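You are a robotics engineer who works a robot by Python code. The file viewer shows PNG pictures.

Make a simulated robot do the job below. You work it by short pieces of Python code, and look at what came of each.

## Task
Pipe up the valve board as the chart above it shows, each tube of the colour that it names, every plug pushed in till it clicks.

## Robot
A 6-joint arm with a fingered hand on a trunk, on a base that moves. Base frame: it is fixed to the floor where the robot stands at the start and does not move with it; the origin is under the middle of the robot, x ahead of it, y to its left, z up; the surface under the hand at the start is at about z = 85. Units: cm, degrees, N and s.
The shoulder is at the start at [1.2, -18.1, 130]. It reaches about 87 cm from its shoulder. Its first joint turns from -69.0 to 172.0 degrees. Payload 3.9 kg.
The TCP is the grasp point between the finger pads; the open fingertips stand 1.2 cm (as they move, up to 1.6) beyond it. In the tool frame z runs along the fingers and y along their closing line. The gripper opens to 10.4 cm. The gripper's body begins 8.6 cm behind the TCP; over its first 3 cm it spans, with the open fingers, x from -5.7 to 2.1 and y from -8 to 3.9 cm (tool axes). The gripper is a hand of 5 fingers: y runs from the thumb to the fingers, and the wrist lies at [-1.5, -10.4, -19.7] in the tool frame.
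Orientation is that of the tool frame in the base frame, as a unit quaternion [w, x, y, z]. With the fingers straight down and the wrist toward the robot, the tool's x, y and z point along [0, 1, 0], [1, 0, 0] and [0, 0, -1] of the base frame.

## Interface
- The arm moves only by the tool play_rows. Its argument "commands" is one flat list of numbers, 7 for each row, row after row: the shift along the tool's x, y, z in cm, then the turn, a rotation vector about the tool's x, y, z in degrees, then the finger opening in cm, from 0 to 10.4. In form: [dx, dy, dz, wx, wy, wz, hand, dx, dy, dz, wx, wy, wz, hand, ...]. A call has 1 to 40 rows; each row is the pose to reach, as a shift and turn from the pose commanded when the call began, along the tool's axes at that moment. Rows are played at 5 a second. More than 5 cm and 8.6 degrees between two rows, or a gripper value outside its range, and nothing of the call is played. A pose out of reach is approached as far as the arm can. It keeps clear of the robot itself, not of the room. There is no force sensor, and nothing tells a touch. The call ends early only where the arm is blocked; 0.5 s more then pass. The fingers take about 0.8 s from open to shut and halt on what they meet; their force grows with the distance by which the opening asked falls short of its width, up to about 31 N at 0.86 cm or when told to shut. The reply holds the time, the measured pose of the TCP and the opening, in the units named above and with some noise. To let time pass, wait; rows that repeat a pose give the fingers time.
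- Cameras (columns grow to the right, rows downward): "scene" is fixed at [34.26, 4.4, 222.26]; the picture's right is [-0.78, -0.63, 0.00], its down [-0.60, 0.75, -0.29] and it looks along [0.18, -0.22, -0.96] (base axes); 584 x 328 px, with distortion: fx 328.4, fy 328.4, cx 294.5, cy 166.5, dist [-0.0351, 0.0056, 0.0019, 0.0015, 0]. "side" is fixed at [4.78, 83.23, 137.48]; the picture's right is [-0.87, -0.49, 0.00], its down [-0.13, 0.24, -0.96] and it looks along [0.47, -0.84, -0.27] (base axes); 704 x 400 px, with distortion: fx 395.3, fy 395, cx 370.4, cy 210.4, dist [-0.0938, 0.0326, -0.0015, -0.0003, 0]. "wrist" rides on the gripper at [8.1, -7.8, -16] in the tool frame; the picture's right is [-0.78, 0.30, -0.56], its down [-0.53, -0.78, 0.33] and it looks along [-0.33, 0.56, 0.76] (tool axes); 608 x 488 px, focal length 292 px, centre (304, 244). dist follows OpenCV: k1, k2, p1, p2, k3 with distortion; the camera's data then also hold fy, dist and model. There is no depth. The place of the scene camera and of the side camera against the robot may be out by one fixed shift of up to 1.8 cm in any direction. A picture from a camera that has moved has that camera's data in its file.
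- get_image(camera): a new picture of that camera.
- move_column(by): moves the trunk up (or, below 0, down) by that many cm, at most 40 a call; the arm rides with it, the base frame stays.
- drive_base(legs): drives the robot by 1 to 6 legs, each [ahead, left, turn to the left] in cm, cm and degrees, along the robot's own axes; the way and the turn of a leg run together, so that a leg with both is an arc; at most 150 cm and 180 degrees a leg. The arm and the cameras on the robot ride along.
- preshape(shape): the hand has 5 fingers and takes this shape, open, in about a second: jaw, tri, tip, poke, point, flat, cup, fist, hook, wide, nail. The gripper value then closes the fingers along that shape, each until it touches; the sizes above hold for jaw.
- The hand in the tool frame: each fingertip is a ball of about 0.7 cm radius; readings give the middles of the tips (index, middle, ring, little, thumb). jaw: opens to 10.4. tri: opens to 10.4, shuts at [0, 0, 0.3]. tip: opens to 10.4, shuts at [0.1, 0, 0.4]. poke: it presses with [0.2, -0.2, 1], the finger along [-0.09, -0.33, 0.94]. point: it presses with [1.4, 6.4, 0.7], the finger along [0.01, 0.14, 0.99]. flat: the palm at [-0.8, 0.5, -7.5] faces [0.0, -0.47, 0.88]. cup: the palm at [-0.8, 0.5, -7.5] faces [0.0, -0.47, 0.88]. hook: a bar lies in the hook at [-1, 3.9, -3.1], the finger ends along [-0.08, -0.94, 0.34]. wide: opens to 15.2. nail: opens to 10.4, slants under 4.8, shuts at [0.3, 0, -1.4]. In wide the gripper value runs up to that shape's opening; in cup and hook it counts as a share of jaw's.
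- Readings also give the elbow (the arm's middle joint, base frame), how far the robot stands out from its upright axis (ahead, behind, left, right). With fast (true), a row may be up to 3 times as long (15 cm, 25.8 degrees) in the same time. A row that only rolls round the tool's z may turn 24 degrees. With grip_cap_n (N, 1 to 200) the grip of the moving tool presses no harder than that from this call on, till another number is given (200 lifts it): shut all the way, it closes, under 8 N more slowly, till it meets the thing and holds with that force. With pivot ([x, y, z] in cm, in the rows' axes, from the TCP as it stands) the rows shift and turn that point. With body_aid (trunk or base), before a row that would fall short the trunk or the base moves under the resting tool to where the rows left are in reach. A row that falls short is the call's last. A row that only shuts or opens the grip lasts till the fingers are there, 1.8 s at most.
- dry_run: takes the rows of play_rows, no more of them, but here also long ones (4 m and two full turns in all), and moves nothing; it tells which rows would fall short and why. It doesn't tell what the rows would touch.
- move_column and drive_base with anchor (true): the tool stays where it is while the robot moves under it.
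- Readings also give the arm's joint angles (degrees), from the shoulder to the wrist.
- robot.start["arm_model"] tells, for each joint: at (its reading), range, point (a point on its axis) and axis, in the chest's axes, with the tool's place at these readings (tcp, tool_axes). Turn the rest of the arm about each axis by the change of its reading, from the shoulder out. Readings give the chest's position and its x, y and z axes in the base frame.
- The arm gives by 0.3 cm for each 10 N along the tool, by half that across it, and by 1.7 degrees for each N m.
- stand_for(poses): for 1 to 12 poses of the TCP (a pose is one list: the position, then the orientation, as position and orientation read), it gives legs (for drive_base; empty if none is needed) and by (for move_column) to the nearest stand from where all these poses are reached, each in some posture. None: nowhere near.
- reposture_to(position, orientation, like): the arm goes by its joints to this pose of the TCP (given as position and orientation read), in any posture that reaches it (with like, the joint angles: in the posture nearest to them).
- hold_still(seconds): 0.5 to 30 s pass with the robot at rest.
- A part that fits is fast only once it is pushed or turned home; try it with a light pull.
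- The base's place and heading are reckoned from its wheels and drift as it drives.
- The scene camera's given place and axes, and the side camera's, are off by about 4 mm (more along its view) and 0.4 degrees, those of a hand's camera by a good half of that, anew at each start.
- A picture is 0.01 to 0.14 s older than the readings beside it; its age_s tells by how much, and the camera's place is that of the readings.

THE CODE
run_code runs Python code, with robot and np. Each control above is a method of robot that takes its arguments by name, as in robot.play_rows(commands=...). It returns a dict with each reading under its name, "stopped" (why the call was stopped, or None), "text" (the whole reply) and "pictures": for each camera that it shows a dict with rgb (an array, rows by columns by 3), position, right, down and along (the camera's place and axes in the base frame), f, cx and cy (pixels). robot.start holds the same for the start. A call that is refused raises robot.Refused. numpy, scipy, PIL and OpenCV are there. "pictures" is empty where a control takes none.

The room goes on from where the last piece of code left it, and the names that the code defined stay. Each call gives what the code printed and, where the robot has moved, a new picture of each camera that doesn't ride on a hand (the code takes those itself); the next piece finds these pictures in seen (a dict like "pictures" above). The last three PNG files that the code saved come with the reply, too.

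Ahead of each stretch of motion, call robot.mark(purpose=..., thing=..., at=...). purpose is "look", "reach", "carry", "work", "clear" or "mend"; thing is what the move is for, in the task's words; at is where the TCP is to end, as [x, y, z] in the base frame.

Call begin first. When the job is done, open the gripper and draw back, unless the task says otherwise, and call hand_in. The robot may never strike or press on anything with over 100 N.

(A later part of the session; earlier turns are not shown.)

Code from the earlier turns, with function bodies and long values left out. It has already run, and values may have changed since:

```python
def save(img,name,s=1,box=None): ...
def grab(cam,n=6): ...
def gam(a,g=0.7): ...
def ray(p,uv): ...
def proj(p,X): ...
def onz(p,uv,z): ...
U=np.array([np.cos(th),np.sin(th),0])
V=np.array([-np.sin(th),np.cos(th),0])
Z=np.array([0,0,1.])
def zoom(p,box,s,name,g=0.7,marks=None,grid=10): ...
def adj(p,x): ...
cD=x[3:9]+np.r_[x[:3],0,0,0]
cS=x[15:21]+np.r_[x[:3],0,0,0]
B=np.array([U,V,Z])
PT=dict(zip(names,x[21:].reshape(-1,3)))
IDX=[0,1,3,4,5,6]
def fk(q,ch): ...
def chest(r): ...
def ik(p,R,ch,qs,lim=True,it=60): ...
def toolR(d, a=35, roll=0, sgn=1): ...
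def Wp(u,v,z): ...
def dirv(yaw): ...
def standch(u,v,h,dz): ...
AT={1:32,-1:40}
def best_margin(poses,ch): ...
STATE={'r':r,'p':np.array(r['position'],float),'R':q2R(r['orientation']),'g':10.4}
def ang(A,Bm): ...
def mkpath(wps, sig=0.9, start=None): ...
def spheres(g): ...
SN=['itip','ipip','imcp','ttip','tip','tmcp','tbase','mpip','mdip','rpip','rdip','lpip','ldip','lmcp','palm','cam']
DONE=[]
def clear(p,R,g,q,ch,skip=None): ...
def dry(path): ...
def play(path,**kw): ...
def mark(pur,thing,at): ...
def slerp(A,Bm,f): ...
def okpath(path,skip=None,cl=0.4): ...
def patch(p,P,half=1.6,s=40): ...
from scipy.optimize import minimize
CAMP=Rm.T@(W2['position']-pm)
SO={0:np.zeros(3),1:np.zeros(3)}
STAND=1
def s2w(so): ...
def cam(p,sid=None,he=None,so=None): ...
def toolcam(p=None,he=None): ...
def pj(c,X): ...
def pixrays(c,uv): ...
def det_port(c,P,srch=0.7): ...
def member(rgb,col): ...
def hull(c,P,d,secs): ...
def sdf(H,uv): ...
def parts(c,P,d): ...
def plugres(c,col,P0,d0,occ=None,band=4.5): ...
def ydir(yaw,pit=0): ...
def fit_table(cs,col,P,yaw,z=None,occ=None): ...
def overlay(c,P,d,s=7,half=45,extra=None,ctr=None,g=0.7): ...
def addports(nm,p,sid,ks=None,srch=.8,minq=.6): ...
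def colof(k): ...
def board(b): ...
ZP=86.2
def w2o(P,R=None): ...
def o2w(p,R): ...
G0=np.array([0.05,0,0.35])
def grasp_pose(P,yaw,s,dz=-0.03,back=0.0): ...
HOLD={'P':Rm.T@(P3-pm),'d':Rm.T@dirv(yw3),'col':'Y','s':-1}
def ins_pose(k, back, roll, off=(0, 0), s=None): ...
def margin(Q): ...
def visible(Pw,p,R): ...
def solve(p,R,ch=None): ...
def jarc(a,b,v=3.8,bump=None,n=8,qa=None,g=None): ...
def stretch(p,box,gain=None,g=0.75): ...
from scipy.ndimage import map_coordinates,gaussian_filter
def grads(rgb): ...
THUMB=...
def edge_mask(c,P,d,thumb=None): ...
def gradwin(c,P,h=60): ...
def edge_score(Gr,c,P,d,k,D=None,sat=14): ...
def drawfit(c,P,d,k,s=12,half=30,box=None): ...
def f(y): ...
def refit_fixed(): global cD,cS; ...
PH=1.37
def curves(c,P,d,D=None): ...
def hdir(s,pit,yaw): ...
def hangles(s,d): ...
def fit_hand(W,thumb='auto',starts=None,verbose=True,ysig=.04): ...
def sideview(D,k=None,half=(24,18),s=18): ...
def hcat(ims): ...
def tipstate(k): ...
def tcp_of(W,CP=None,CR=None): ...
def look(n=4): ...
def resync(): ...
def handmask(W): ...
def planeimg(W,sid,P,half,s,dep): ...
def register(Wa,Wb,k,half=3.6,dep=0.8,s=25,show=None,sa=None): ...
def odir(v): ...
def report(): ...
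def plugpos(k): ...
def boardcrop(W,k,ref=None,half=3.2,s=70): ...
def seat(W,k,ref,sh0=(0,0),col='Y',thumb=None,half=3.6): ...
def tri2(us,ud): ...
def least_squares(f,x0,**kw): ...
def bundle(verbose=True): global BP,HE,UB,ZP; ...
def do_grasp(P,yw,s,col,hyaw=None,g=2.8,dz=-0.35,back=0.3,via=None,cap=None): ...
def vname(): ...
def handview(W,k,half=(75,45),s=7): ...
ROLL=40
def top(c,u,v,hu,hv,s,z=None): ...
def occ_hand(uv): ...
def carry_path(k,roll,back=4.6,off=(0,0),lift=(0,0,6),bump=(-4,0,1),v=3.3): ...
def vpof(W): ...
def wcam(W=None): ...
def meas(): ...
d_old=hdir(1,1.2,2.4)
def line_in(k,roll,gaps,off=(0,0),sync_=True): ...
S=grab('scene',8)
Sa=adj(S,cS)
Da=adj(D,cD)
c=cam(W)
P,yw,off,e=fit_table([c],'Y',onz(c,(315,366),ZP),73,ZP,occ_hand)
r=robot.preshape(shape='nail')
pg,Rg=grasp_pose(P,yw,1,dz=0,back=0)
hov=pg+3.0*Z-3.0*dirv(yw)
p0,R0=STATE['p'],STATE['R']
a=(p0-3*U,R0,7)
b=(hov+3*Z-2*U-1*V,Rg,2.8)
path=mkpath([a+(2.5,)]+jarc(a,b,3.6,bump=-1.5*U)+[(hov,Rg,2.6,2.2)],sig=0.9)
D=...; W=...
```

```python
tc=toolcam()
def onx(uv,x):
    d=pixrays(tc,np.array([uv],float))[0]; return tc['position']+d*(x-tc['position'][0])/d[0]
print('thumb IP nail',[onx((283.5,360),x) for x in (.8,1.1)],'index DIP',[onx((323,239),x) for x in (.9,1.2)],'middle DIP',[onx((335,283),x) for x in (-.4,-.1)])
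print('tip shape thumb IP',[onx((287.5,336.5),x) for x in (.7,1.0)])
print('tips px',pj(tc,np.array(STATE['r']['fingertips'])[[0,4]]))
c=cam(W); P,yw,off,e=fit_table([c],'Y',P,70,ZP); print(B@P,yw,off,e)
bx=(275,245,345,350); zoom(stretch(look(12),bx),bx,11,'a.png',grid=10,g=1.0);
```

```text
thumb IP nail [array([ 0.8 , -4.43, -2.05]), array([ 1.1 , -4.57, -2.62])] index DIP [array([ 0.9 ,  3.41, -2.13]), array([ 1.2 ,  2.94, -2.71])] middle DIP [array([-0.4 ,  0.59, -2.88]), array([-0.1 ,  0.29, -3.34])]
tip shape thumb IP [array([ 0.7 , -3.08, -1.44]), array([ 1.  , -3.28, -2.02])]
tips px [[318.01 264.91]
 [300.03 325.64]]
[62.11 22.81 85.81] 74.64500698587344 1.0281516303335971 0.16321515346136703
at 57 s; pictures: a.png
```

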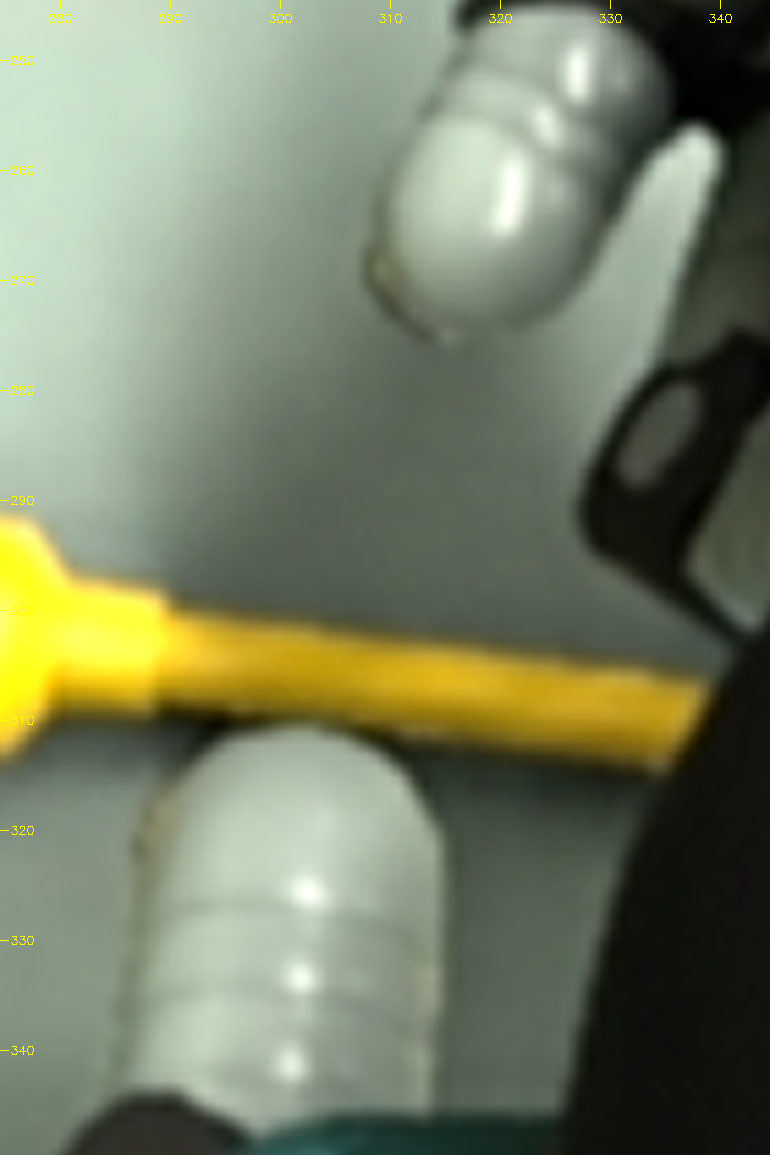

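```python
AT[1]=28; GN=np.array([0.25,-0.05,-1.45]); GT=G0.copy(); G0=GN.copy()
def spheres(g):
    g=max(g,1.5)
    if STATE['r']['shape']=='nail': f=[(0.25,g/2+.7,-1.45,.72),(0.2,g*.3+3.3,-4.2,.9),(.5,3,-8,1.3),(.2,-g/2-.7,-1.45,.72),(0.2,-g/2-3.1,-2.3,.95),(0,-5,-6.3,1.3)]
    else: f=[(0.06,g/2+.7,.35,.72),(0.2,g*.3+2.6,-3.2,.9),(.5,3,-8,1.3),(.08,-g/2-.7,.2,.72),(0,-g/2-1.8,-1.8,.95),(0,-4.2,-6,1.3)]
    return np.array(f+[(0,-5,-10,1.8),(-1.1,3.2,-3.3,.8),(-1,.6,-3.1,.75),(-2.7,3.2,-3.9,.8),(-2.6,.5,-3.9,.75),(-4.1,3,-4.6,.8),(-4,.5,-4.6,.75),(-4.6,2.6,-8.3,1.3),(-1.5,-3,-12,3.6),(8.5,-8.4,-17,2.2)])
resync(); pg,Rg=grasp_pose(P,yw,1,dz=0.0,back=0.1)
path=mkpath([(pg+1.5*Z-0.8*dirv(yw),Rg,2.6,2.0),(pg,Rg,2.6,0.9)],sig=0.7)
if okpath(path,cl=0.1):
    play(path+[(pg,Rg,2.1),(pg,Rg,0)],grip_cap_n=10)
    HOLD.update(P=G0+0.1*hdir(1,0,0),d=hdir(1,0,0),col='Y',s=1)
    W=STATE['W']; bx=(255,240,350,350); save(zoom(stretch(W,bx),bx,8,None,grid=10,marks=curves(toolcam(),HOLD['P'],HOLD['d'])[0]),'a.png')
```

```text
rows 7 ikerr 0.01 margin 33 maxdq 7 clear (0.7, 'lpip', 'table', 5) q [16, 10, 84, 13, -54, 37]
t 59.7 uvz [62.3  23.35 84.51] err [0.13 0.1  0.1 ] (reply [0.1  0.08 0.18] ) rot 0.2 grip 1.26 tips [0.23, 1.22, -1.39] [0.31, -1.12, -1.58] q [16, 9, 85, 12, -55, 37]
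at 60 s; pictures: scene, side, a.png
```

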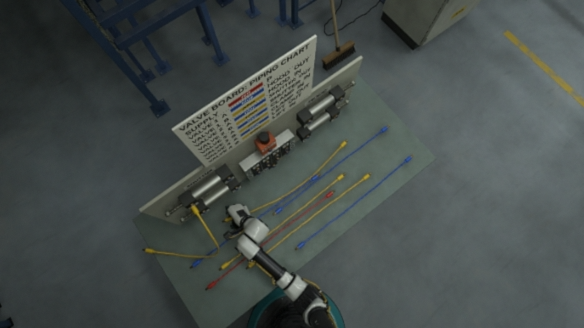

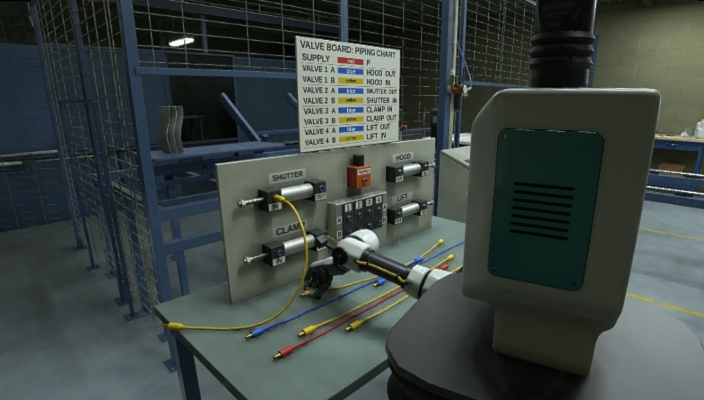

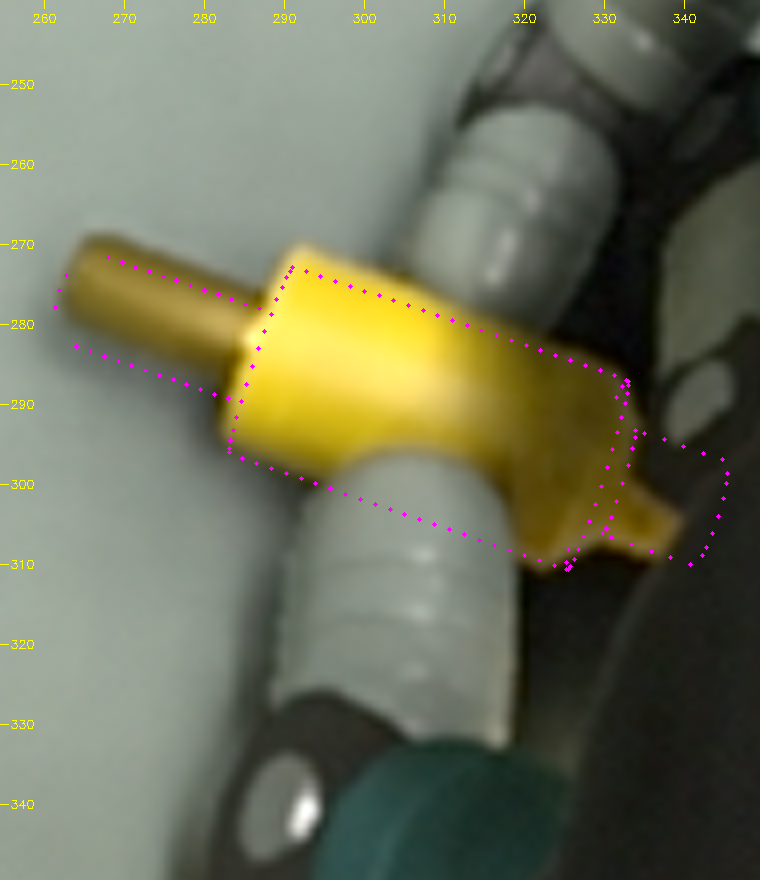

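```python
THUMB_T=THUMB.copy()
THUMBN=np.array([(288,312),(293,299),(305,293.5),(316,297),(321,309),(334,313),(334,284),(360,280),(360,345),(286,345)],np.float32)
def thumbpoly():
    ft=np.array(STATE['r']['fingertips']); c=toolcam()
    if STATE['r']['shape']=='nail':
        t=THUMBN.copy(); t[:5]+=(pj(c,ft[4])[0]-pj(c,np.array([0.31,-1.12,-1.58]))[0]).astype(np.float32); return t
    return THUMB+(pj(c,ft[4])[0]-pj(c,np.array([-0.02,-1.06,0.12]))[0]).astype(np.float32)
def fit_hand(W=None,starts=None,verbose=True,ysig=.05,dsig=4.,prior=None):
    W=W or STATE['W']; c=toolcam(W); s=HOLD['s']; ft=np.array(STATE['r']['fingertips']); mid=(ft[0]+ft[4])/2; Gr=gradwin(c,HOLD['P']); pit0,yaw0=hangles(s,HOLD['d']); thumb=thumbpoly(); d0=HOLD['d'] if prior is None else prior
    pose=lambda y:(y[:3],hdir(s,y[3]*20,y[4]*20)); out=[]
    for dp,dy in starts or [(0,0),(-5,0),(5,0),(0,5),(0,-5)]:
        y=np.r_[HOLD['P'][0],mid[1],HOLD['P'][2],(pit0+dp)/20,(yaw0+dy)/20]
        for it in range(2):
            k=edge_mask(c,*pose(y),thumb)
            def f(y):
                P,d=pose(y); yc=P[1]+(mid-P)@d*d[1]
                return -edge_score(Gr,c,P,d,k)/k.sum()*80+.15*((yc-mid[1])/ysig)**2+.3*(np.degrees(np.linalg.norm(d-d0))/dsig)**2
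            o=minimize(f,y,method='Nelder-Mead',options=dict(initial_simplex=np.vstack([y,y+(.12 if it==0 else .04)*np.eye(5)]),maxfev=300,xatol=3e-3,fatol=5e-3)); y=o.x
        out.append((o.fun,y,k))
    out.sort(key=lambda a:a[0]); fun,y,k=out[0]; P,d=pose(y); dn=np.array([-s*d[2],0,s*d[0]])
    if verbose:
        for o in out[:2]: print('  fit %.1f'%o[0],o[1][:3],'pitch %.1f yaw %.1f'%tuple(o[1][3:]*20),'tip',pose(o[1])[0]+3.05*pose(o[1])[1],end=' |')
        print(' below tips %.2f ahead %.2f'%((P-mid)@dn,(P-mid)@d))
    if fun<-50: HOLD.update(P=P,d=d)
    else: print('  POOR FIT, plug may be lost')
    return drawfit(c,P,d,k,8,42)
im0=fit_hand()
p0,R0=STATE['p'],STATE['R']; mark('carry','yellow tube to CLAMP OUT',ins_pose('CLO',0,ROLL)[0])
play(mkpath([(p0+2*Z,R0,0,0.8),(p0+5*Z-1.5*U,R0,0,1.5)],sig=0.7)); im1=fit_hand(); save(hcat([im0,im1]),'a.png')
```

```text
fit -73.5 [ 0.44 -0.02 -1.52] pitch 1.3 yaw 2.3 tip [ 3.1   0.1  -0.03] |  fit -73.3 [ 0.44 -0.02 -1.52] pitch 1.5 yaw 2.3 tip [ 3.09  0.11 -0.02] | below tips -0.12 ahead 0.13
t 61.6 uvz [60.62 23.35 89.24] err [-0.05  0.1  -0.18] (reply [-0.13  0.07 -0.3 ] ) rot 0.2 grip 1.2 tips [0.23, 1.22, -1.39] [0.24, -1.21, -1.59] q [14, 10, 96, 11, -64, 39] 
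  fit -84.1 [ 0.36  0.01 -1.42] pitch 1.7 yaw 1.7 tip [3.01 0.1  0.09] |  fit -84.1 [ 0.36  0.01 -1.43] pitch 1.8 yaw 1.8 tip [3.01 0.1  0.09] | below tips -0.00 ahead 0.14
at 62 s; pictures: scene, side, a.png
```

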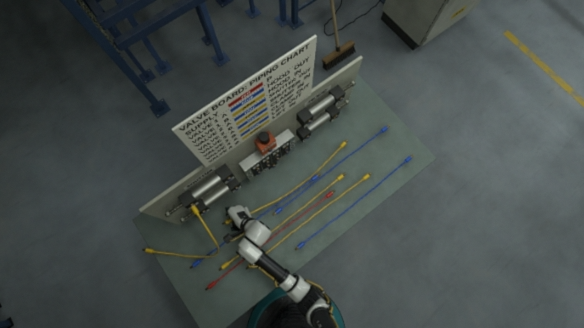

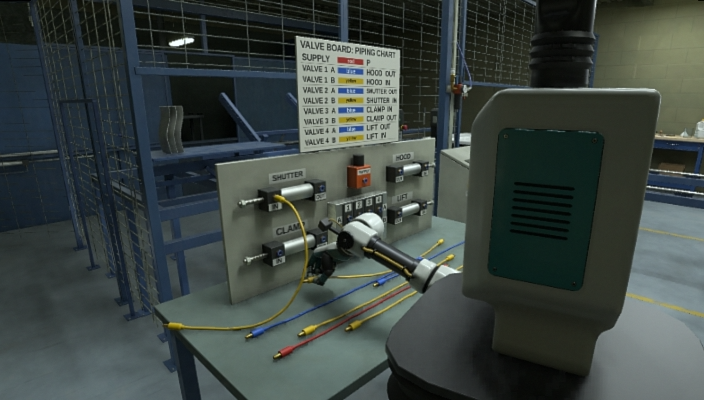

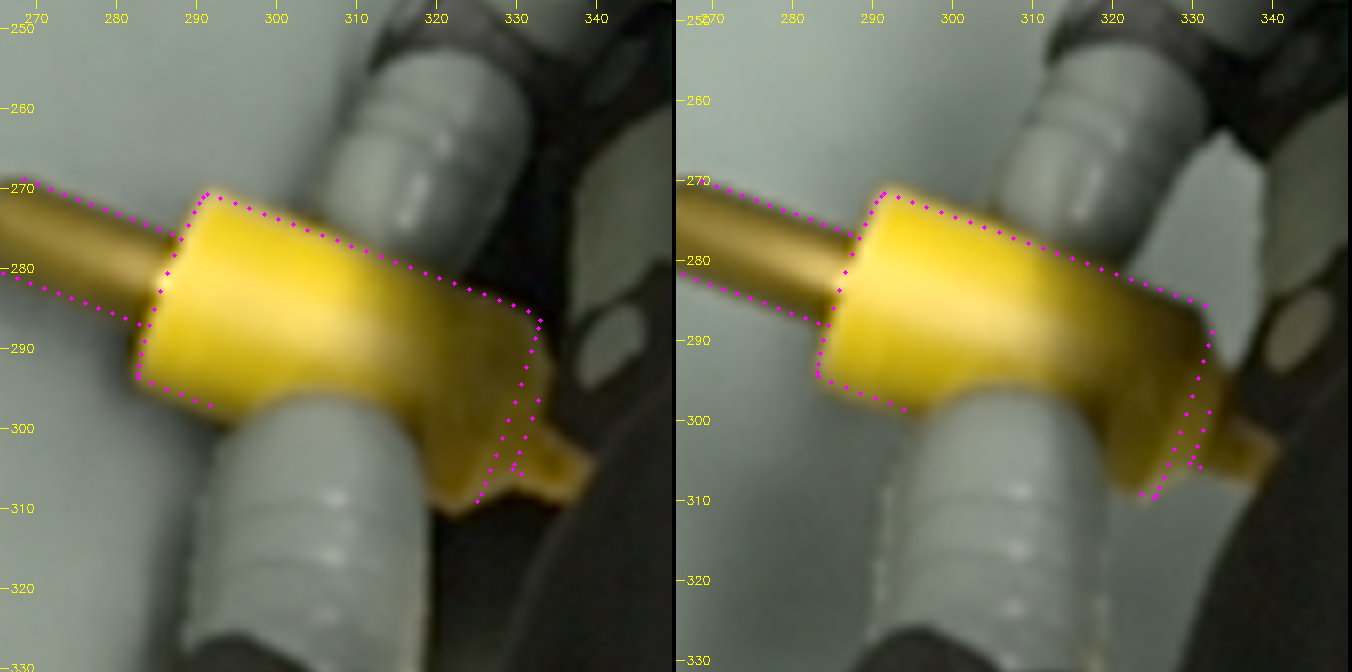

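```python
ROLL=45
p,R=ins_pose('CLO',-0.8,ROLL); q,m=solve(p,R); print(m,clear(p,R,1.5,q,chest(STATE['r']),'CLO'),B@(p+R@CAMP))
resync(); pv,Rv=ins_pose('CLO',3.4,ROLL)
path=mkpath(jarc((STATE['p'],STATE['R'],0),(pv,Rv,0),3.0,bump=-1.5*U+1*Z),sig=1.0)
if okpath(path,'CLO'):
    play(path); W=STATE['W']; addports(vname(),W,1); bundle(); fit_hand(); tipstate('CLO'); D=grab('side',10)
    save(hcat([handview(W,'CLO',(65,42),7),sideview(D,'CLO',(18,14),21)]),'a.png')
```

```text
24.952867890029367 (0.6, 'itip', 'cl') [ 65.87   6.99 114.79]
rows 16 ikerr 0.01 margin 22 maxdq 8 clear (3.5, 'ipip', 'cl', 0) q [23, 23, 96, 22, -93, 124]
t 64.9 uvz [62.79 13.85 96.55] err [-0.07 -0.24 -0.07] (reply [ 0.07 -0.17 -0.02] ) rot 0.4 grip 1.19 tips [0.35, 1.25, -1.42] [0.24, -1.21, -1.59] q [23, 23, 97, 22, -94, 124] 
W18 1B(-0.08,-0.10 q0.75 n136) 1A(-0.09,-0.16 q0.83 n346) CLO(0.01,-0.18 q0.83 n108)
rms 0.37 HE [-0.16  0.01  0.23  0.06 -0.12 -0.14] sd [0.05 0.04 0.06 0.09 0.08 0.08] board [  0.17  67.39  -4.54   4.6  101.46  96.96  92.25 112.17  17.54  32.55  97.59 112.62   0.06] SO [0.07, -0.13, 0.0] ZP 85.80 lastVP [-0.05  0.02 -0.01  0.02 -0.02 -0.  ] viewrms [0.3, 0.4, 0.5, 0.4]
  fit -79.3 [ 0.36  0.04 -1.27] pitch 0.4 yaw -2.0 tip [ 3.04 -0.07  0.19] |  fit -79.0 [ 0.37  0.03 -1.28] pitch 0.3 yaw -2.1 tip [ 3.05 -0.08  0.17] | below tips 0.18 ahead 0.17
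tip rel port (in,left,up) [-1.66 -0.02  0.04] gap face-mouth 3.35 dir yaw 2.1 pitch 3.6
at 65 s; pictures: scene, side, a.png
```

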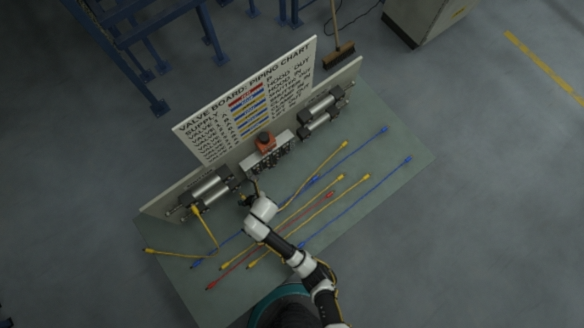

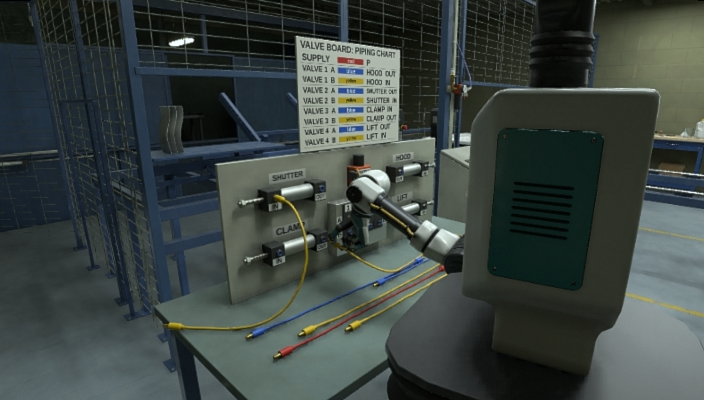

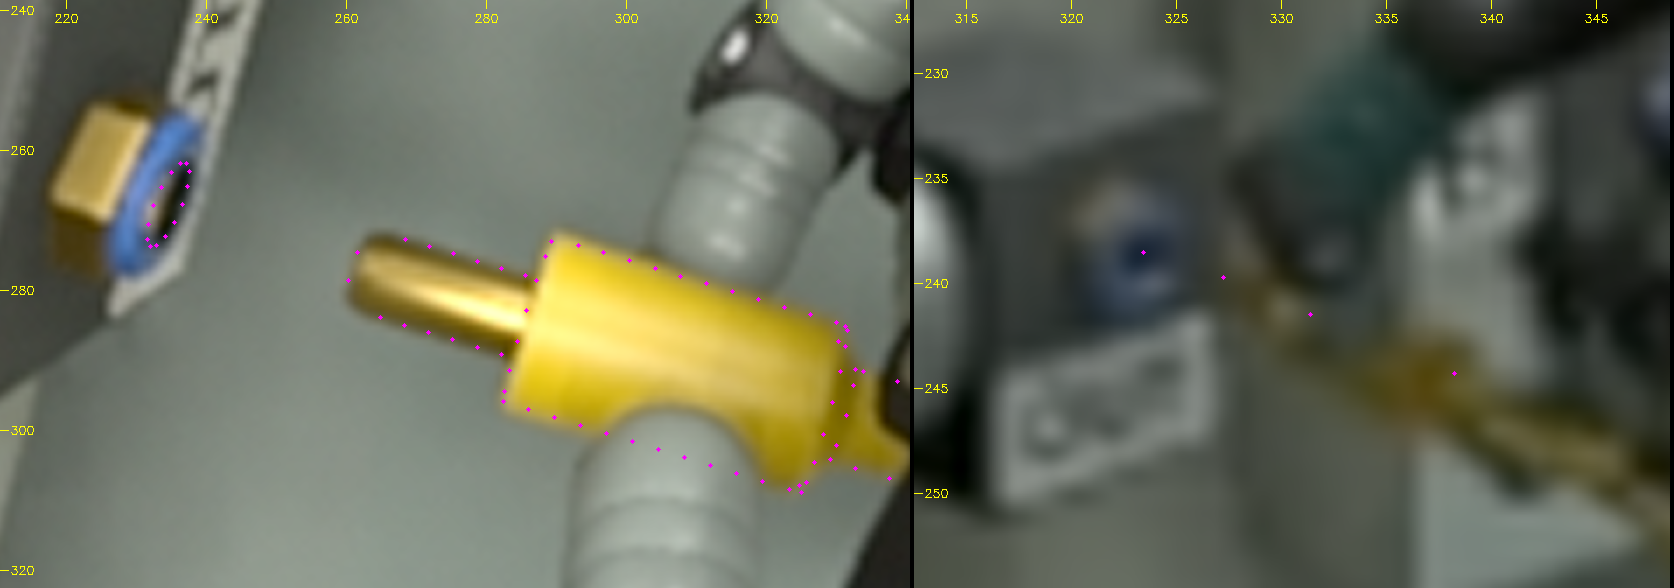

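```python
mark('work','push the plug into CLAMP OUT',ins_pose('CLO',0,ROLL)[0])
path=line_in('CLO',ROLL,[2.9,2.3,1.8,1.4,1.05,0.8])
if okpath(path,'CLO'):
    play(path); W=STATE['W']; fit_hand(starts=[(0,0),(-4,0),(4,0)]); tipstate('CLO'); D=grab('side',10)
    save(hcat([handview(W,'CLO',(60,42),7),sideview(D,'CLO',(18,14),21)]),'a.png')
```

```text
rows 6 ikerr 0.01 margin 18 maxdq 5 clear (2.3, 'ttip', 'cl', 5) q [31, 21, 87, 20, -95, 122]
t 66.4 uvz [65.17 14.11 96.7 ] err [-0.18  0.1   0.  ] (reply [-0.17  0.12  0.  ] ) rot 0.4 grip 1.13 tips [0.28, 1.37, -1.38] [0.32, -1.25, -1.47] q [30, 20, 88, 19, -96, 123] 
  fit -74.4 [ 0.18  0.09 -1.06] pitch 0.0 yaw 0.5 tip [2.87 0.12 0.37] |  fit -74.2 [ 0.17  0.1  -1.04] pitch -0.2 yaw 0.3 tip [2.87 0.12 0.38] | below tips 0.38 ahead 0.06
tip rel port (in,left,up) [ 0.65  0.13 -0.3 ] gap face-mouth 1.05 dir yaw -2.4 pitch -1.5
at 66 s; pictures: scene, side, a.png
```

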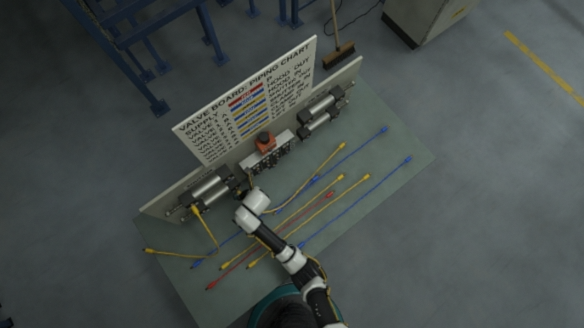

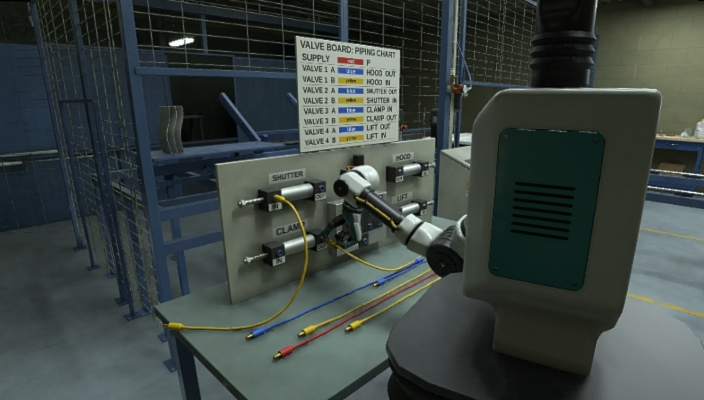

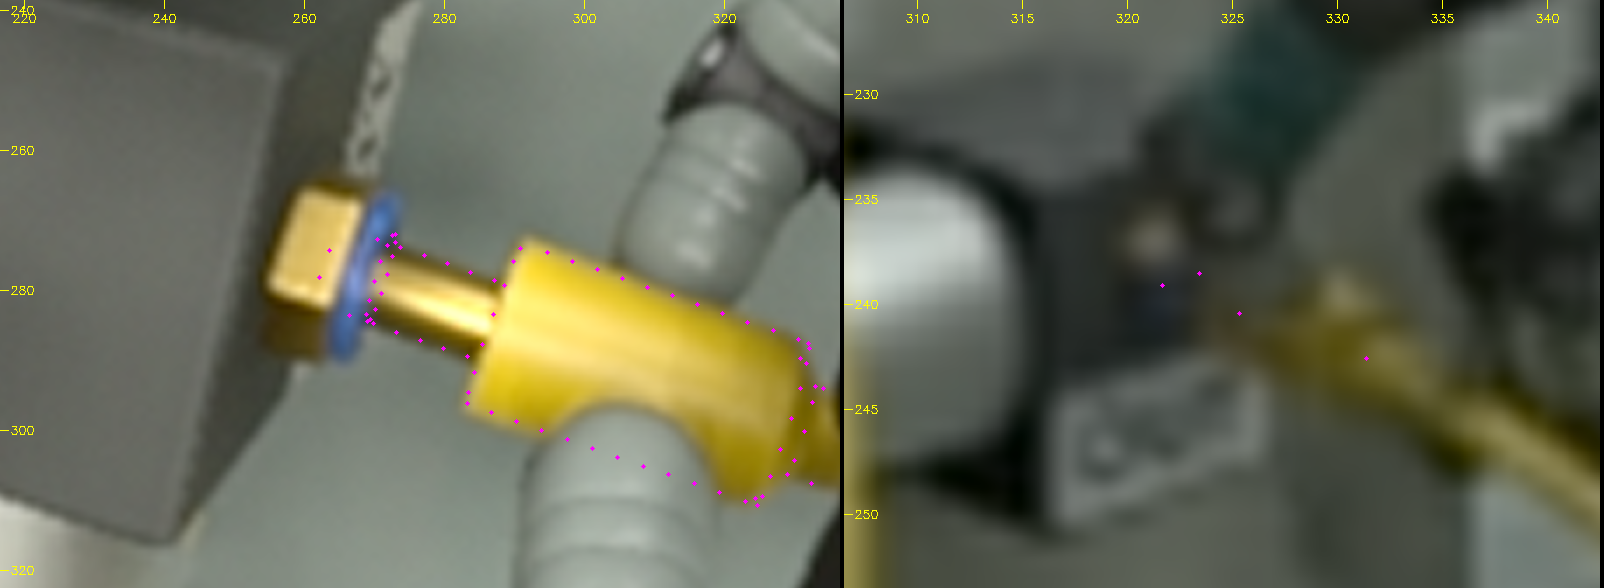

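```python
def dnw():
    d=HOLD['d']; s=HOLD['s']; return STATE['R']@np.array([-s*d[2],0,s*d[0]])
def push(steps,lean=0.0,g=0,**kw):
    p0,R0=STATE['p'],STATE['R']; ub=odir(UB); dn=dnw(); m=max(abs(s) for s in steps)
    return play([(p0+s*ub+lean*abs(s)/m*dn,R0,g) for s in steps],**kw)
def seatview(k,half=(55,36),s=8):
    fit_hand(starts=[(0,0),(-3,0),(3,0)]); tipstate(k); print('chest',B@np.array(STATE['r']['chest position']),STATE['r']['chest axes'][2]); return handview(STATE['W'],k,half,s)
push([0.15,0.5,0.85,1.2,1.5],0.15,grip_cap_n=31)
save(seatview('CLO'),'a.png')
```

```text
t 67.9 uvz [66.53 13.98 96.83] err [-0.32 -0.14  0.23] (reply [-0.43  0.04  0.1 ] ) rot 0.3 grip 1.05 tips [0.28, 1.37, -1.38] [0.19, -1.08, -1.59] q [33, 20, 84, 18, -95, 122] 
  fit -56.2 [ 0.36  0.07 -1.26] pitch -0.0 yaw -1.1 tip [3.05 0.01 0.17] |  fit -56.1 [ 0.36  0.07 -1.26] pitch -0.0 yaw -1.1 tip [3.05 0.01 0.17] | below tips 0.14 ahead 0.22
tip rel port (in,left,up) [ 2.07 -0.12  0.08] gap face-mouth -0.37 dir yaw -1.3 pitch -0.3
chest [ -2.6   34.37 129.84] [0.0079, -0.0023, 1.0]
at 68 s; pictures: scene, side, a.png
```

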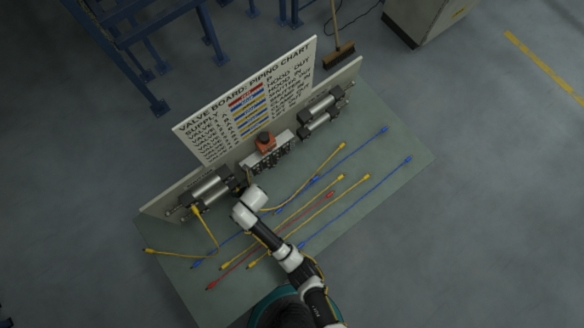

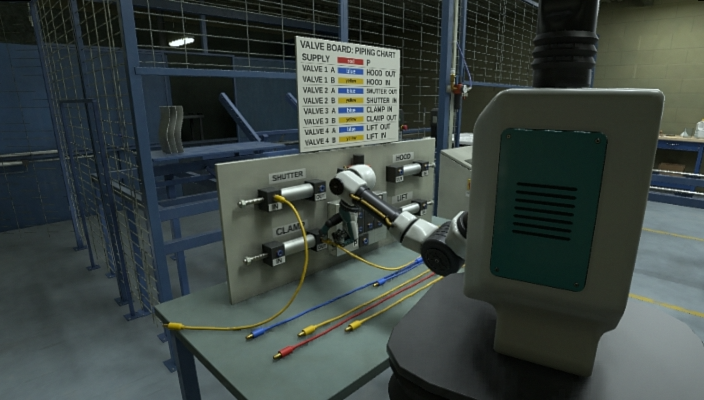

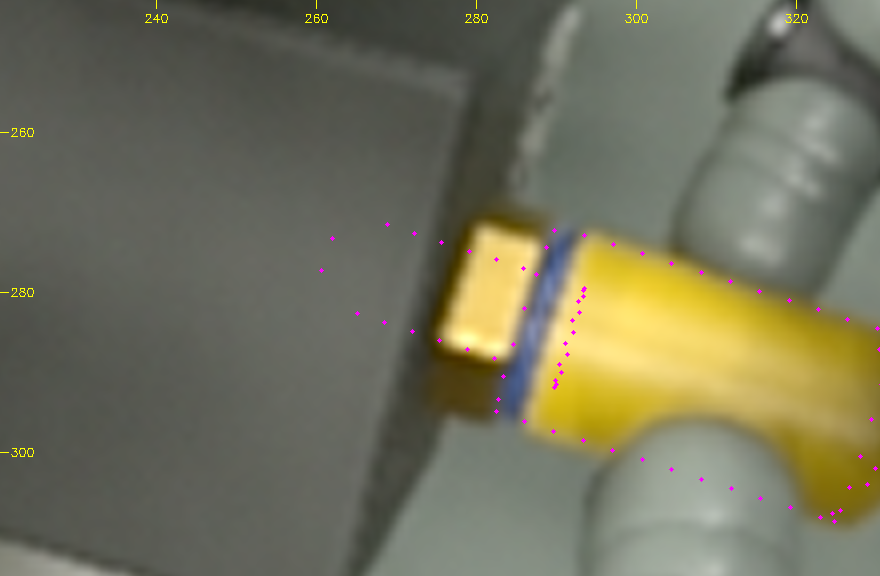

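```python
push([-0.45,-0.9,-1.25],-0.15)
save(handview(STATE['W'],'CLO',(55,36),8),'a.png'); print('chest',B@np.array(STATE['r']['chest position']),STATE['r']['chest axes'][2])
```

```text
t 68.7 uvz [66.2  13.95 96.79] err [ 0.6  -0.06  0.09] (reply [ 0.44  0.08 -0.06] ) rot 0.2 grip 0.92 tips [0.37, 1.19, -1.44] [0.39, -1.19, -1.47] q [31, 20, 87, 18, -96, 122] 
chest [ -2.    34.25 130.03] [0.0122, -0.0037, 0.9999]
at 69 s; pictures: scene, side, a.png
```

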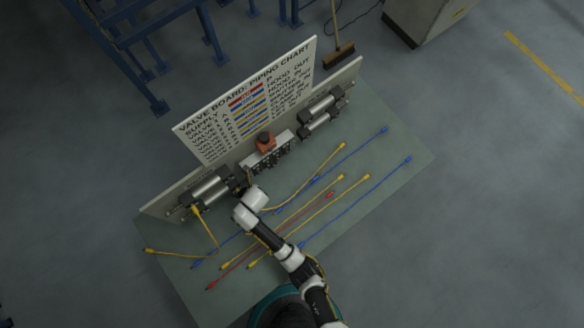

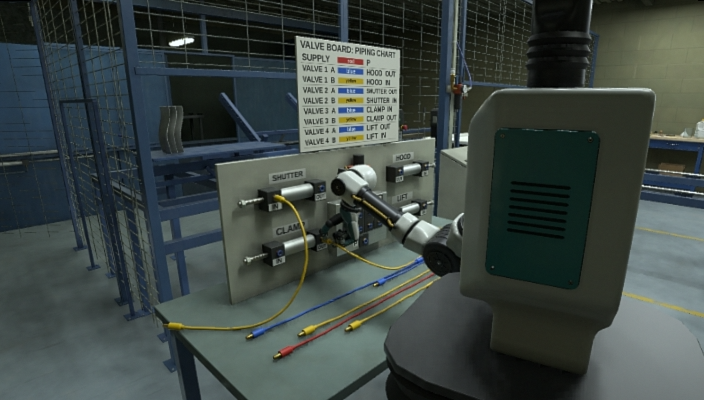

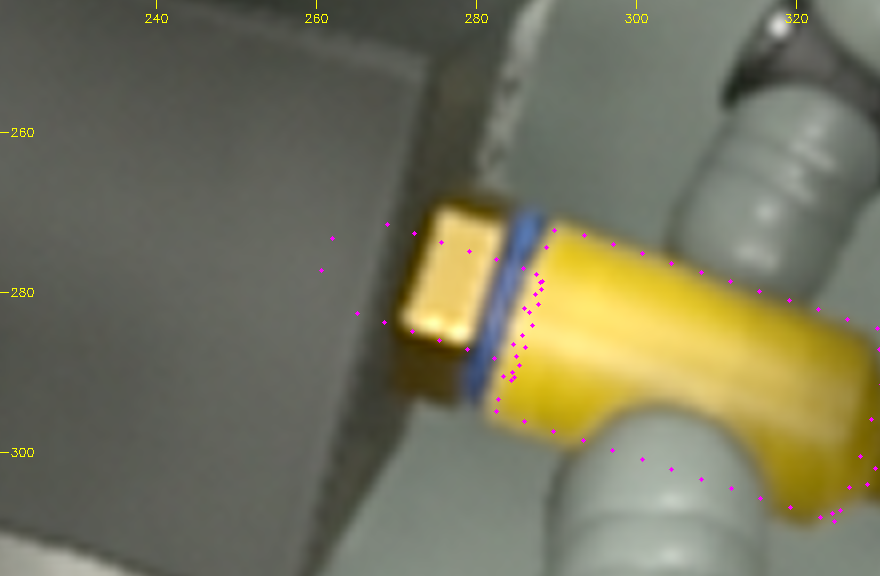

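```python
def release(k,out=(-3,0,1),g=2.7):
    p0,R0=STATE['p'],STATE['R']; ub=odir(UB); dn=dnw(); p1=p0+0.45*ub; p2=p1-2.6*dn-0.5*ub; p3=p2+B.T@np.array(out,float)
    mark('clear','plug in '+NAMES[k],p3); DONE.append(k)
    return [(p1,R0,1.6),(p1,R0,g)]+mkpath([(p2,R0,g,1.5),(p3,R0,g,2.5)],sig=0.7,start=(p1,R0,g))
NAMES={'P':'P','SUP':'SUPPLY','CLO':'CLAMP OUT','CLI':'CLAMP IN','SHO':'SHUTTER OUT','SHI':'SHUTTER IN','LIO':'LIFT OUT','LII':'LIFT IN','HOO':'HOOD OUT','HOI':'HOOD IN'}
NAMES.update({'%d%s'%(i,a):'VALVE %d %s'%(i,a) for i in range(1,5) for a in 'AB'})
AT[-1]=45
path=release('CLO',(-3,-2,2))
if okpath(path,'CLO'):
    play(path,grip_cap_n=10)
def overview(name='b.png'):
    global Sa,Da
    Sa=adj(grab('scene',6),cS); Da=adj(grab('side',6),cD); save(top(Sa,54,0,29,68,11),name)
overview(); save(gam(STATE['W']['rgb']),'a.png',1.3)
```

```text
rows 8 ikerr 0.01 margin 14 maxdq 5 clear (1.6, 'ttip', 'cl', 0) q [26, 31, 98, 31, -101, 128]
t 71.3 uvz [ 62.55  10.29 100.64] err [0.01 0.11 0.1 ] (reply [-0.08  0.02  0.11] ) rot 0.4 grip 2.72 tips [0.11, 2.12, -1.37] [0.19, -2.08, -1.48] q [26, 30, 98, 29, -102, 128]
at 71 s; pictures: scene, side, b.png, a.png
```

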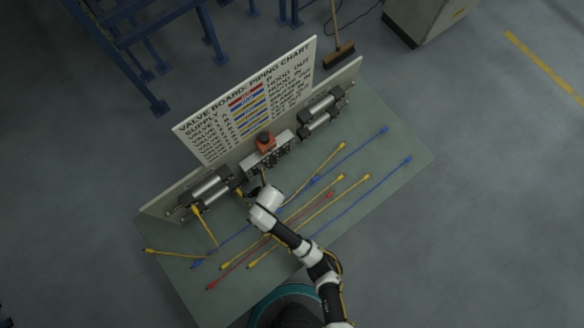

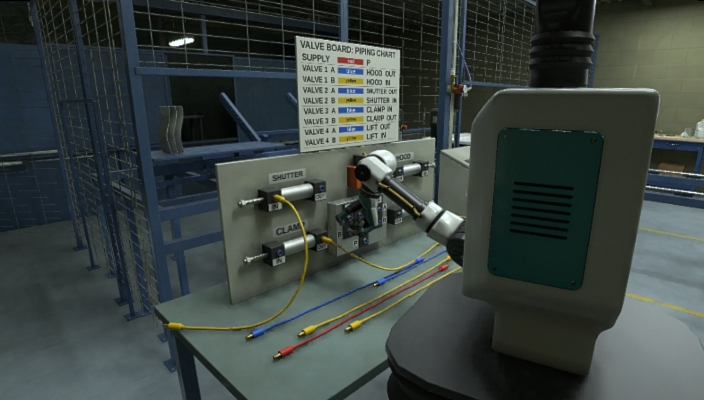

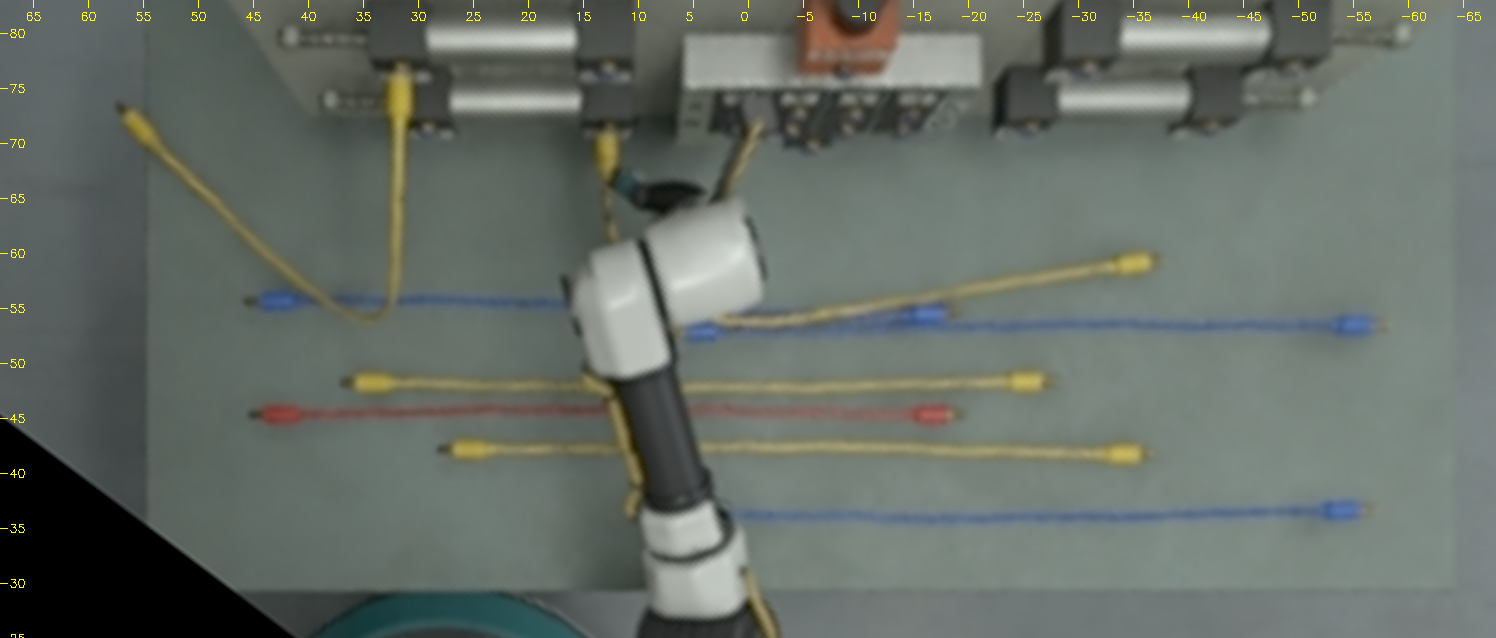

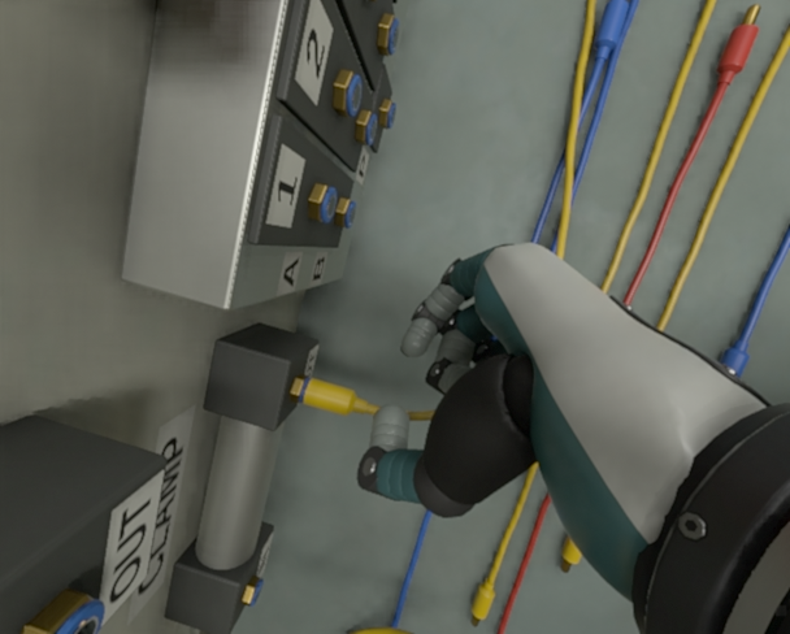

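```python
def tryins(k,s,rolls,ch=None,backs=(-0.7,5)):
    sv=dict(HOLD); HOLD.update(P=G0+.15*hdir(s,0,0),d=hdir(s,0,0),s=s); ch=ch or chest(STATE['r'])
    for roll in rolls:
        o=[]
        for back in backs:
            p,R=ins_pose(k,back,roll); q,m=solve(p,R,ch); o.append((int(m),clear(p,R,1.5,q,ch,k)))
        print(' ',k,s,roll,[a[0] for a in o],o[0][1],np.round(q[IDX]).astype(int).tolist())
    HOLD.update(sv)
def trygrasp(P,yw,s,ch=None):
    ch=ch or chest(STATE['r']); p,R=grasp_pose(P,yw,s,0,0.1); q,m=solve(p,R,ch); m2=solve(p+6*Z,R,ch)[1]; print('  grasp',B@P,yw,s,int(m),int(m2),clear(p,R,2.6,q,ch),np.round(q[IDX]).astype(int).tolist())
PT['RL']=Wp(45.3,42.5,ZP)
trygrasp(PT['RL'],90,1); tryins('P',1,(15,30,45,60))
Y1T=Wp(71.5,55.5,ZP)
for s in (1,-1): trygrasp(Y1T,42,s)
for v in (45,50,55):
    print(v); ch=standch(0,v,14,0)
    for s in (1,-1): trygrasp(Y1T,42,s,ch)
```

```text
grasp [45.3 42.5 85.8] 90 1 -9 -9 (0.7, 'lpip', 'table') [-2, -23, 105, -7, -60, 13]
  P 1 15 [26, 33] (-0.8, 'cam', 'sup') [17, 32, 83, 4, -82, 112]
  P 1 30 [26, 35] (-1.0, 'cam', 'SUP') [15, 40, 84, 26, -80, 115]
  P 1 45 [23, 36] (0.6, 'tip', '2B') [15, 47, 80, 47, -75, 115]
  P 1 60 [15, 31] (-0.2, 'cam', 'valve') [17, 50, 72, 67, -72, 109]
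  grasp [71.5 55.5 85.8] 42 1 -9 -9 (-4.6, 'w6', 'table') [76, -21, 2, -82, -37, 158]
  grasp [71.5 55.5 85.8] 42 -1 -9 -9 (-1.6, 'w7b', 'rodl') [68, -8, 7, 49, -58, 172]
45
  grasp [71.5 55.5 85.8] 42 1 -9 -1 (0.7, 'lpip', 'table') [64, -15, 2, -72, -36, 138]
  grasp [71.5 55.5 85.8] 42 -1 -9 -9 (-2.7, 'w7b', 'rodl') [67, 0, 6, 55, -65, 172]
50
  grasp [71.5 55.5 85.8] 42 1 -5 8 (0.7, 'lpip', 'table') [53, -13, 11, -58, -40, 118]
  grasp [71.5 55.5 85.8] 42 -1 -9 -9 (-3.2, 'w7b', 'rodl') [67, 3, 6, 57, -69, 172]
55
  grasp [71.5 55.5 85.8] 42 1 6 11 (0.7, 'lpip', 'table') [44, -10, 31, -47, -44, 102]
  grasp [71.5 55.5 85.8] 42 -1 -9 -9 (-3.6, 'w7b', 'rodl') [67, 7, 5, 59, -73, 172]
at 71 s; pictures: none, as the robot has not moved
```

```python
def G_(P,yw,s): return [[(lambda p,R:(p+u*Z,R))(P-toolR(dirv(yw),AT[s],0,s)@G0,toolR(dirv(yw),AT[s],0,s)) for u in (0,6)]]
def I_(k,s,rolls): return [[(PT[k]-(PH+b)*U-toolR(U,AT[s],ro,s)@G0,toolR(U,AT[s],ro,s)) for b in (-.7,5)] for ro in rolls]
def search(ps,us=(0,),vs=range(30,66,5),hs=(0,14,25,35),dzs=(0,-8,-15),top_=8,cap=14):
    flat=[p for o in ps for alt in o for p in alt]; out=[]
    for u in us:
     for h in hs:
      for v in vs:
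       for dz in dzs:
        m=best_margin(flat,standch(u,v,h,dz))[0].reshape(-1,2).min(1); i=0; mm=[]
        for o in ps: mm.append(m[i:i+len(o)].max()); i+=len(o)
        out.append((round(sum(min(a,cap) for a in mm)+.01*sum(mm),1),(u,v,h,dz),np.round(mm).astype(int).tolist()))
    out.sort(reverse=True)
    for a in out[:top_]: print(a)
    return out
o=search([G_(PT['RL'],90,1),I_('P',1,(45,)),G_(Y1T,42,1),I_('2B',1,(30,45))])
print([a for a in o if a[1][2]==14 and a[1][3]==0])
```

```text
(np.float64(39.2), (0, 45, 14, -8), [11, 11, 3, 26])
(np.float64(39.2), (0, 45, 14, -15), [9, 15, 2, 19])
(np.float64(22.3), (0, 50, 14, -8), [11, -9, 6, 18])
(np.float64(21.2), (0, 40, 14, 0), [2, 14, -9, 27])
(np.float64(15.5), (0, 50, 14, -15), [5, -9, 5, 18])
(np.float64(14.2), (0, 45, 25, 0), [17, 7, 2, -9])
(np.float64(10.4), (0, 30, 14, 0), [-9, 28, -9, 29])
(np.float64(10.3), (0, 40, 14, -8), [-9, 22, -9, 24])
[(np.float64(21.2), (0, 40, 14, 0), [2, 14, -9, 27]), (np.float64(10.4), (0, 30, 14, 0), [-9, 28, -9, 29]), (np.float64(10.3), (0, 35, 14, 0), [-9, 23, -9, 29]), (np.float64(10.2), (0, 65, 14, 0), [23, -9, 16, -9]), (np.float64(10.0), (0, 45, 14, 0), [14, -9, -9, 22]), (np.float64(9.6), (0, 50, 14, 0), [20, -9, -7, 12]), (np.float64(8.0), (0, 60, 14, 0), [20, -9, 12, -9]), (np.float64(1.9), (0, 55, 14, 0), [19, -9, 6, -9])]
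at 71 s; pictures: none, as the robot has not moved
```

```python
def drive(dv,du=0.,turn=0.,anchor=False):
    global STAND
    h=np.radians(STATE['r']['robot x, y, heading'][2]); d=du*U+dv*V; leg=[float(d[0]*np.cos(h)+d[1]*np.sin(h)),float(-d[0]*np.sin(h)+d[1]*np.cos(h)),float(turn)]
    r=robot.drive_base(legs=[leg],**({'anchor':True} if anchor else {})); STATE['r']=r
    SO[max(SO)+1]=SO[STAND].copy(); STAND=max(SO); look(3); resync(); print('drove',B@np.r_[r['robot x, y, heading'][:2],0],r['robot x, y, heading'][2],'tcp',B@STATE['p'],r['stopped'] or '')
def column(by,anchor=False):
    r=robot.move_column(by=float(by),**({'anchor':True} if anchor else {})); STATE['r']=r; look(3); resync(); print('column',r['chest position'],'tcp',B@STATE['p'],r['stopped'] or '')
mark('reach','left plug of the red tube',PT['RL'])
resync(); pg,Rg=grasp_pose(PT['RL'],90,1,0,0.1); b=(Wp(45,20,103),Rg,2.6)
path=mkpath(jarc((STATE['p'],STATE['R'],2.7),b,3.6,bump=-2*U-3*V+1.5*Z),sig=1.0)
print(np.array([B@p for p,R,g in path[::3]]))
if okpath(path):
    play(path); addports(vname(),STATE['W'],STAND); drive(11.5); column(-9); save(gam(STATE['W']['rgb']),'a.png',1.3)
```

```text
[[ 62.5   10.23 100.66]
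 [ 60.42   7.86 101.83]
 [ 56.85   6.53 103.57]
 [ 53.31   8.78 104.36]
 [ 49.42  13.83 104.01]
 [ 45.48  19.35 103.12]]
rows 18 ikerr 5.69 margin 3 maxdq 11 clear (4.3, 'itip', 'CLO', 0) q [-27, 82, 138, 31, -41, 90]
dry: would fall short: row 9, 10, 11, 12, 13, 14, 15, 16, 17, 18 (row 9: the arm can't take that pose from this posture; short by 1.0 cm and 5.0 degrees; another posture of the arm reaches the last pose; with body_aid the robot looks for a place from which the rows are in reach)
fingertips at the last po
at 71 s; pictures: scene, side
```

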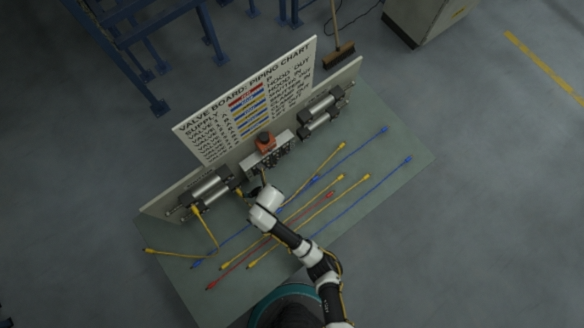

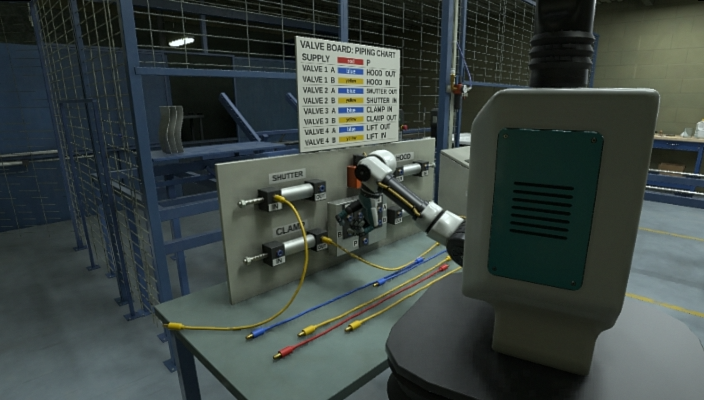

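```python
def trace(pxs,col,zr=(85.2,116),ur=(28,75),vr=(-66,60)):
    M=gaussian_filter(member(Sa['rgb'],col),.6); out=[]
    for u in pxs:
        o,v=ray(Da,u); X=o+np.arange(50,190,.3)[:,None]*v; Y=X@B.T; k=(Y[:,2]>zr[0])&(Y[:,2]<zr[1])&(Y[:,0]>ur[0])&(Y[:,0]<ur[1])&(Y[:,1]>vr[0])&(Y[:,1]<vr[1]); X=X[k]
        uv=proj(Sa,X); s=map_coordinates(M,[uv[:,1],uv[:,0]],order=1); out.append(X[s.argmax()])
    return np.array(out)
TUBES={'Y1':trace([(283,199),(297,210),(305,230),(307,255),(302,278),(285,303),(260,318),(220,325),(175,326)],'Y',vr=(25,60))}
print(TUBES['Y1']@B.T)
def dens(P,n=6): return np.vstack([np.linspace(P[i],P[i+1],n) for i in range(len(P)-1)])
def tubeclear(path):
    ch=chest(STATE['r']); q=np.array(STATE['r']['joint angles'],float); res={}
    for i,(p,R,g) in enumerate(path):
        q,e=ik(p,R,ch,q); s=spheres(g); C=p+s[:,:3]@R.T; pp,RR,pts,axs=fk(q,ch); P6=pts[4]+p-pp
        C=np.vstack([C,P6+8*axs[5],P6+4*axs[5],P6,P6-7*axs[4]]); rad=np.r_[s[:,3],3.6,4.4,4.5,4.6]; nm=SN+['w8','w7','w7b','w6']
        for k,T in TUBES.items():
            d=np.linalg.norm(C[:,None]-dens(T)[None],axis=2).min(1)-rad-.35; j=d.argmin()
            if d[j]<res.get(k,(99,))[0]: res[k]=(round(float(d[j]),1),nm[j],i)
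    print('tubes',res); return res
hov=pg+3.2*Z-3*V; b=(hov-11.5*V+10.5*Z,Rg,2.6)
path=mkpath(jarc((STATE['p'],STATE['R'],2.7),b,3.6,bump=-1*U-2*V+0.5*Z),sig=1.0)
print(np.array([B@p for p,R,g in path[::3]])); tubeclear(path); okpath(path)
```

```text
[[ 64.78  27.73 112.5 ]
 [ 58.31  28.36 111.05]
 [ 54.6   29.08 107.1 ]
 [ 43.15  37.55 106.6 ]
 [ 43.75  38.62 101.75]
 [ 60.61  31.93  86.86]
 [ 57.75  40.95  87.61]
 [ 64.06  47.95  86.03]
 [ 71.74  55.52  85.63]]
[[ 62.5   10.35 100.62]
 [ 60.5   13.09  99.82]
 [ 56.63  17.48  98.73]
 [ 52.46  21.59  98.06]
 [ 48.5   25.42  97.84]
 [ 45.57  28.19  98.06]]
tubes {'Y1': (5.5, 'imcp', 17)}
rows 18 ikerr 0.01 margin 11 maxdq 9 clear (2.9, 'itip', 'CLO', 3) q [1, 5, 133, 16, -89, 31]
at 71 s; pictures: scene, side
```

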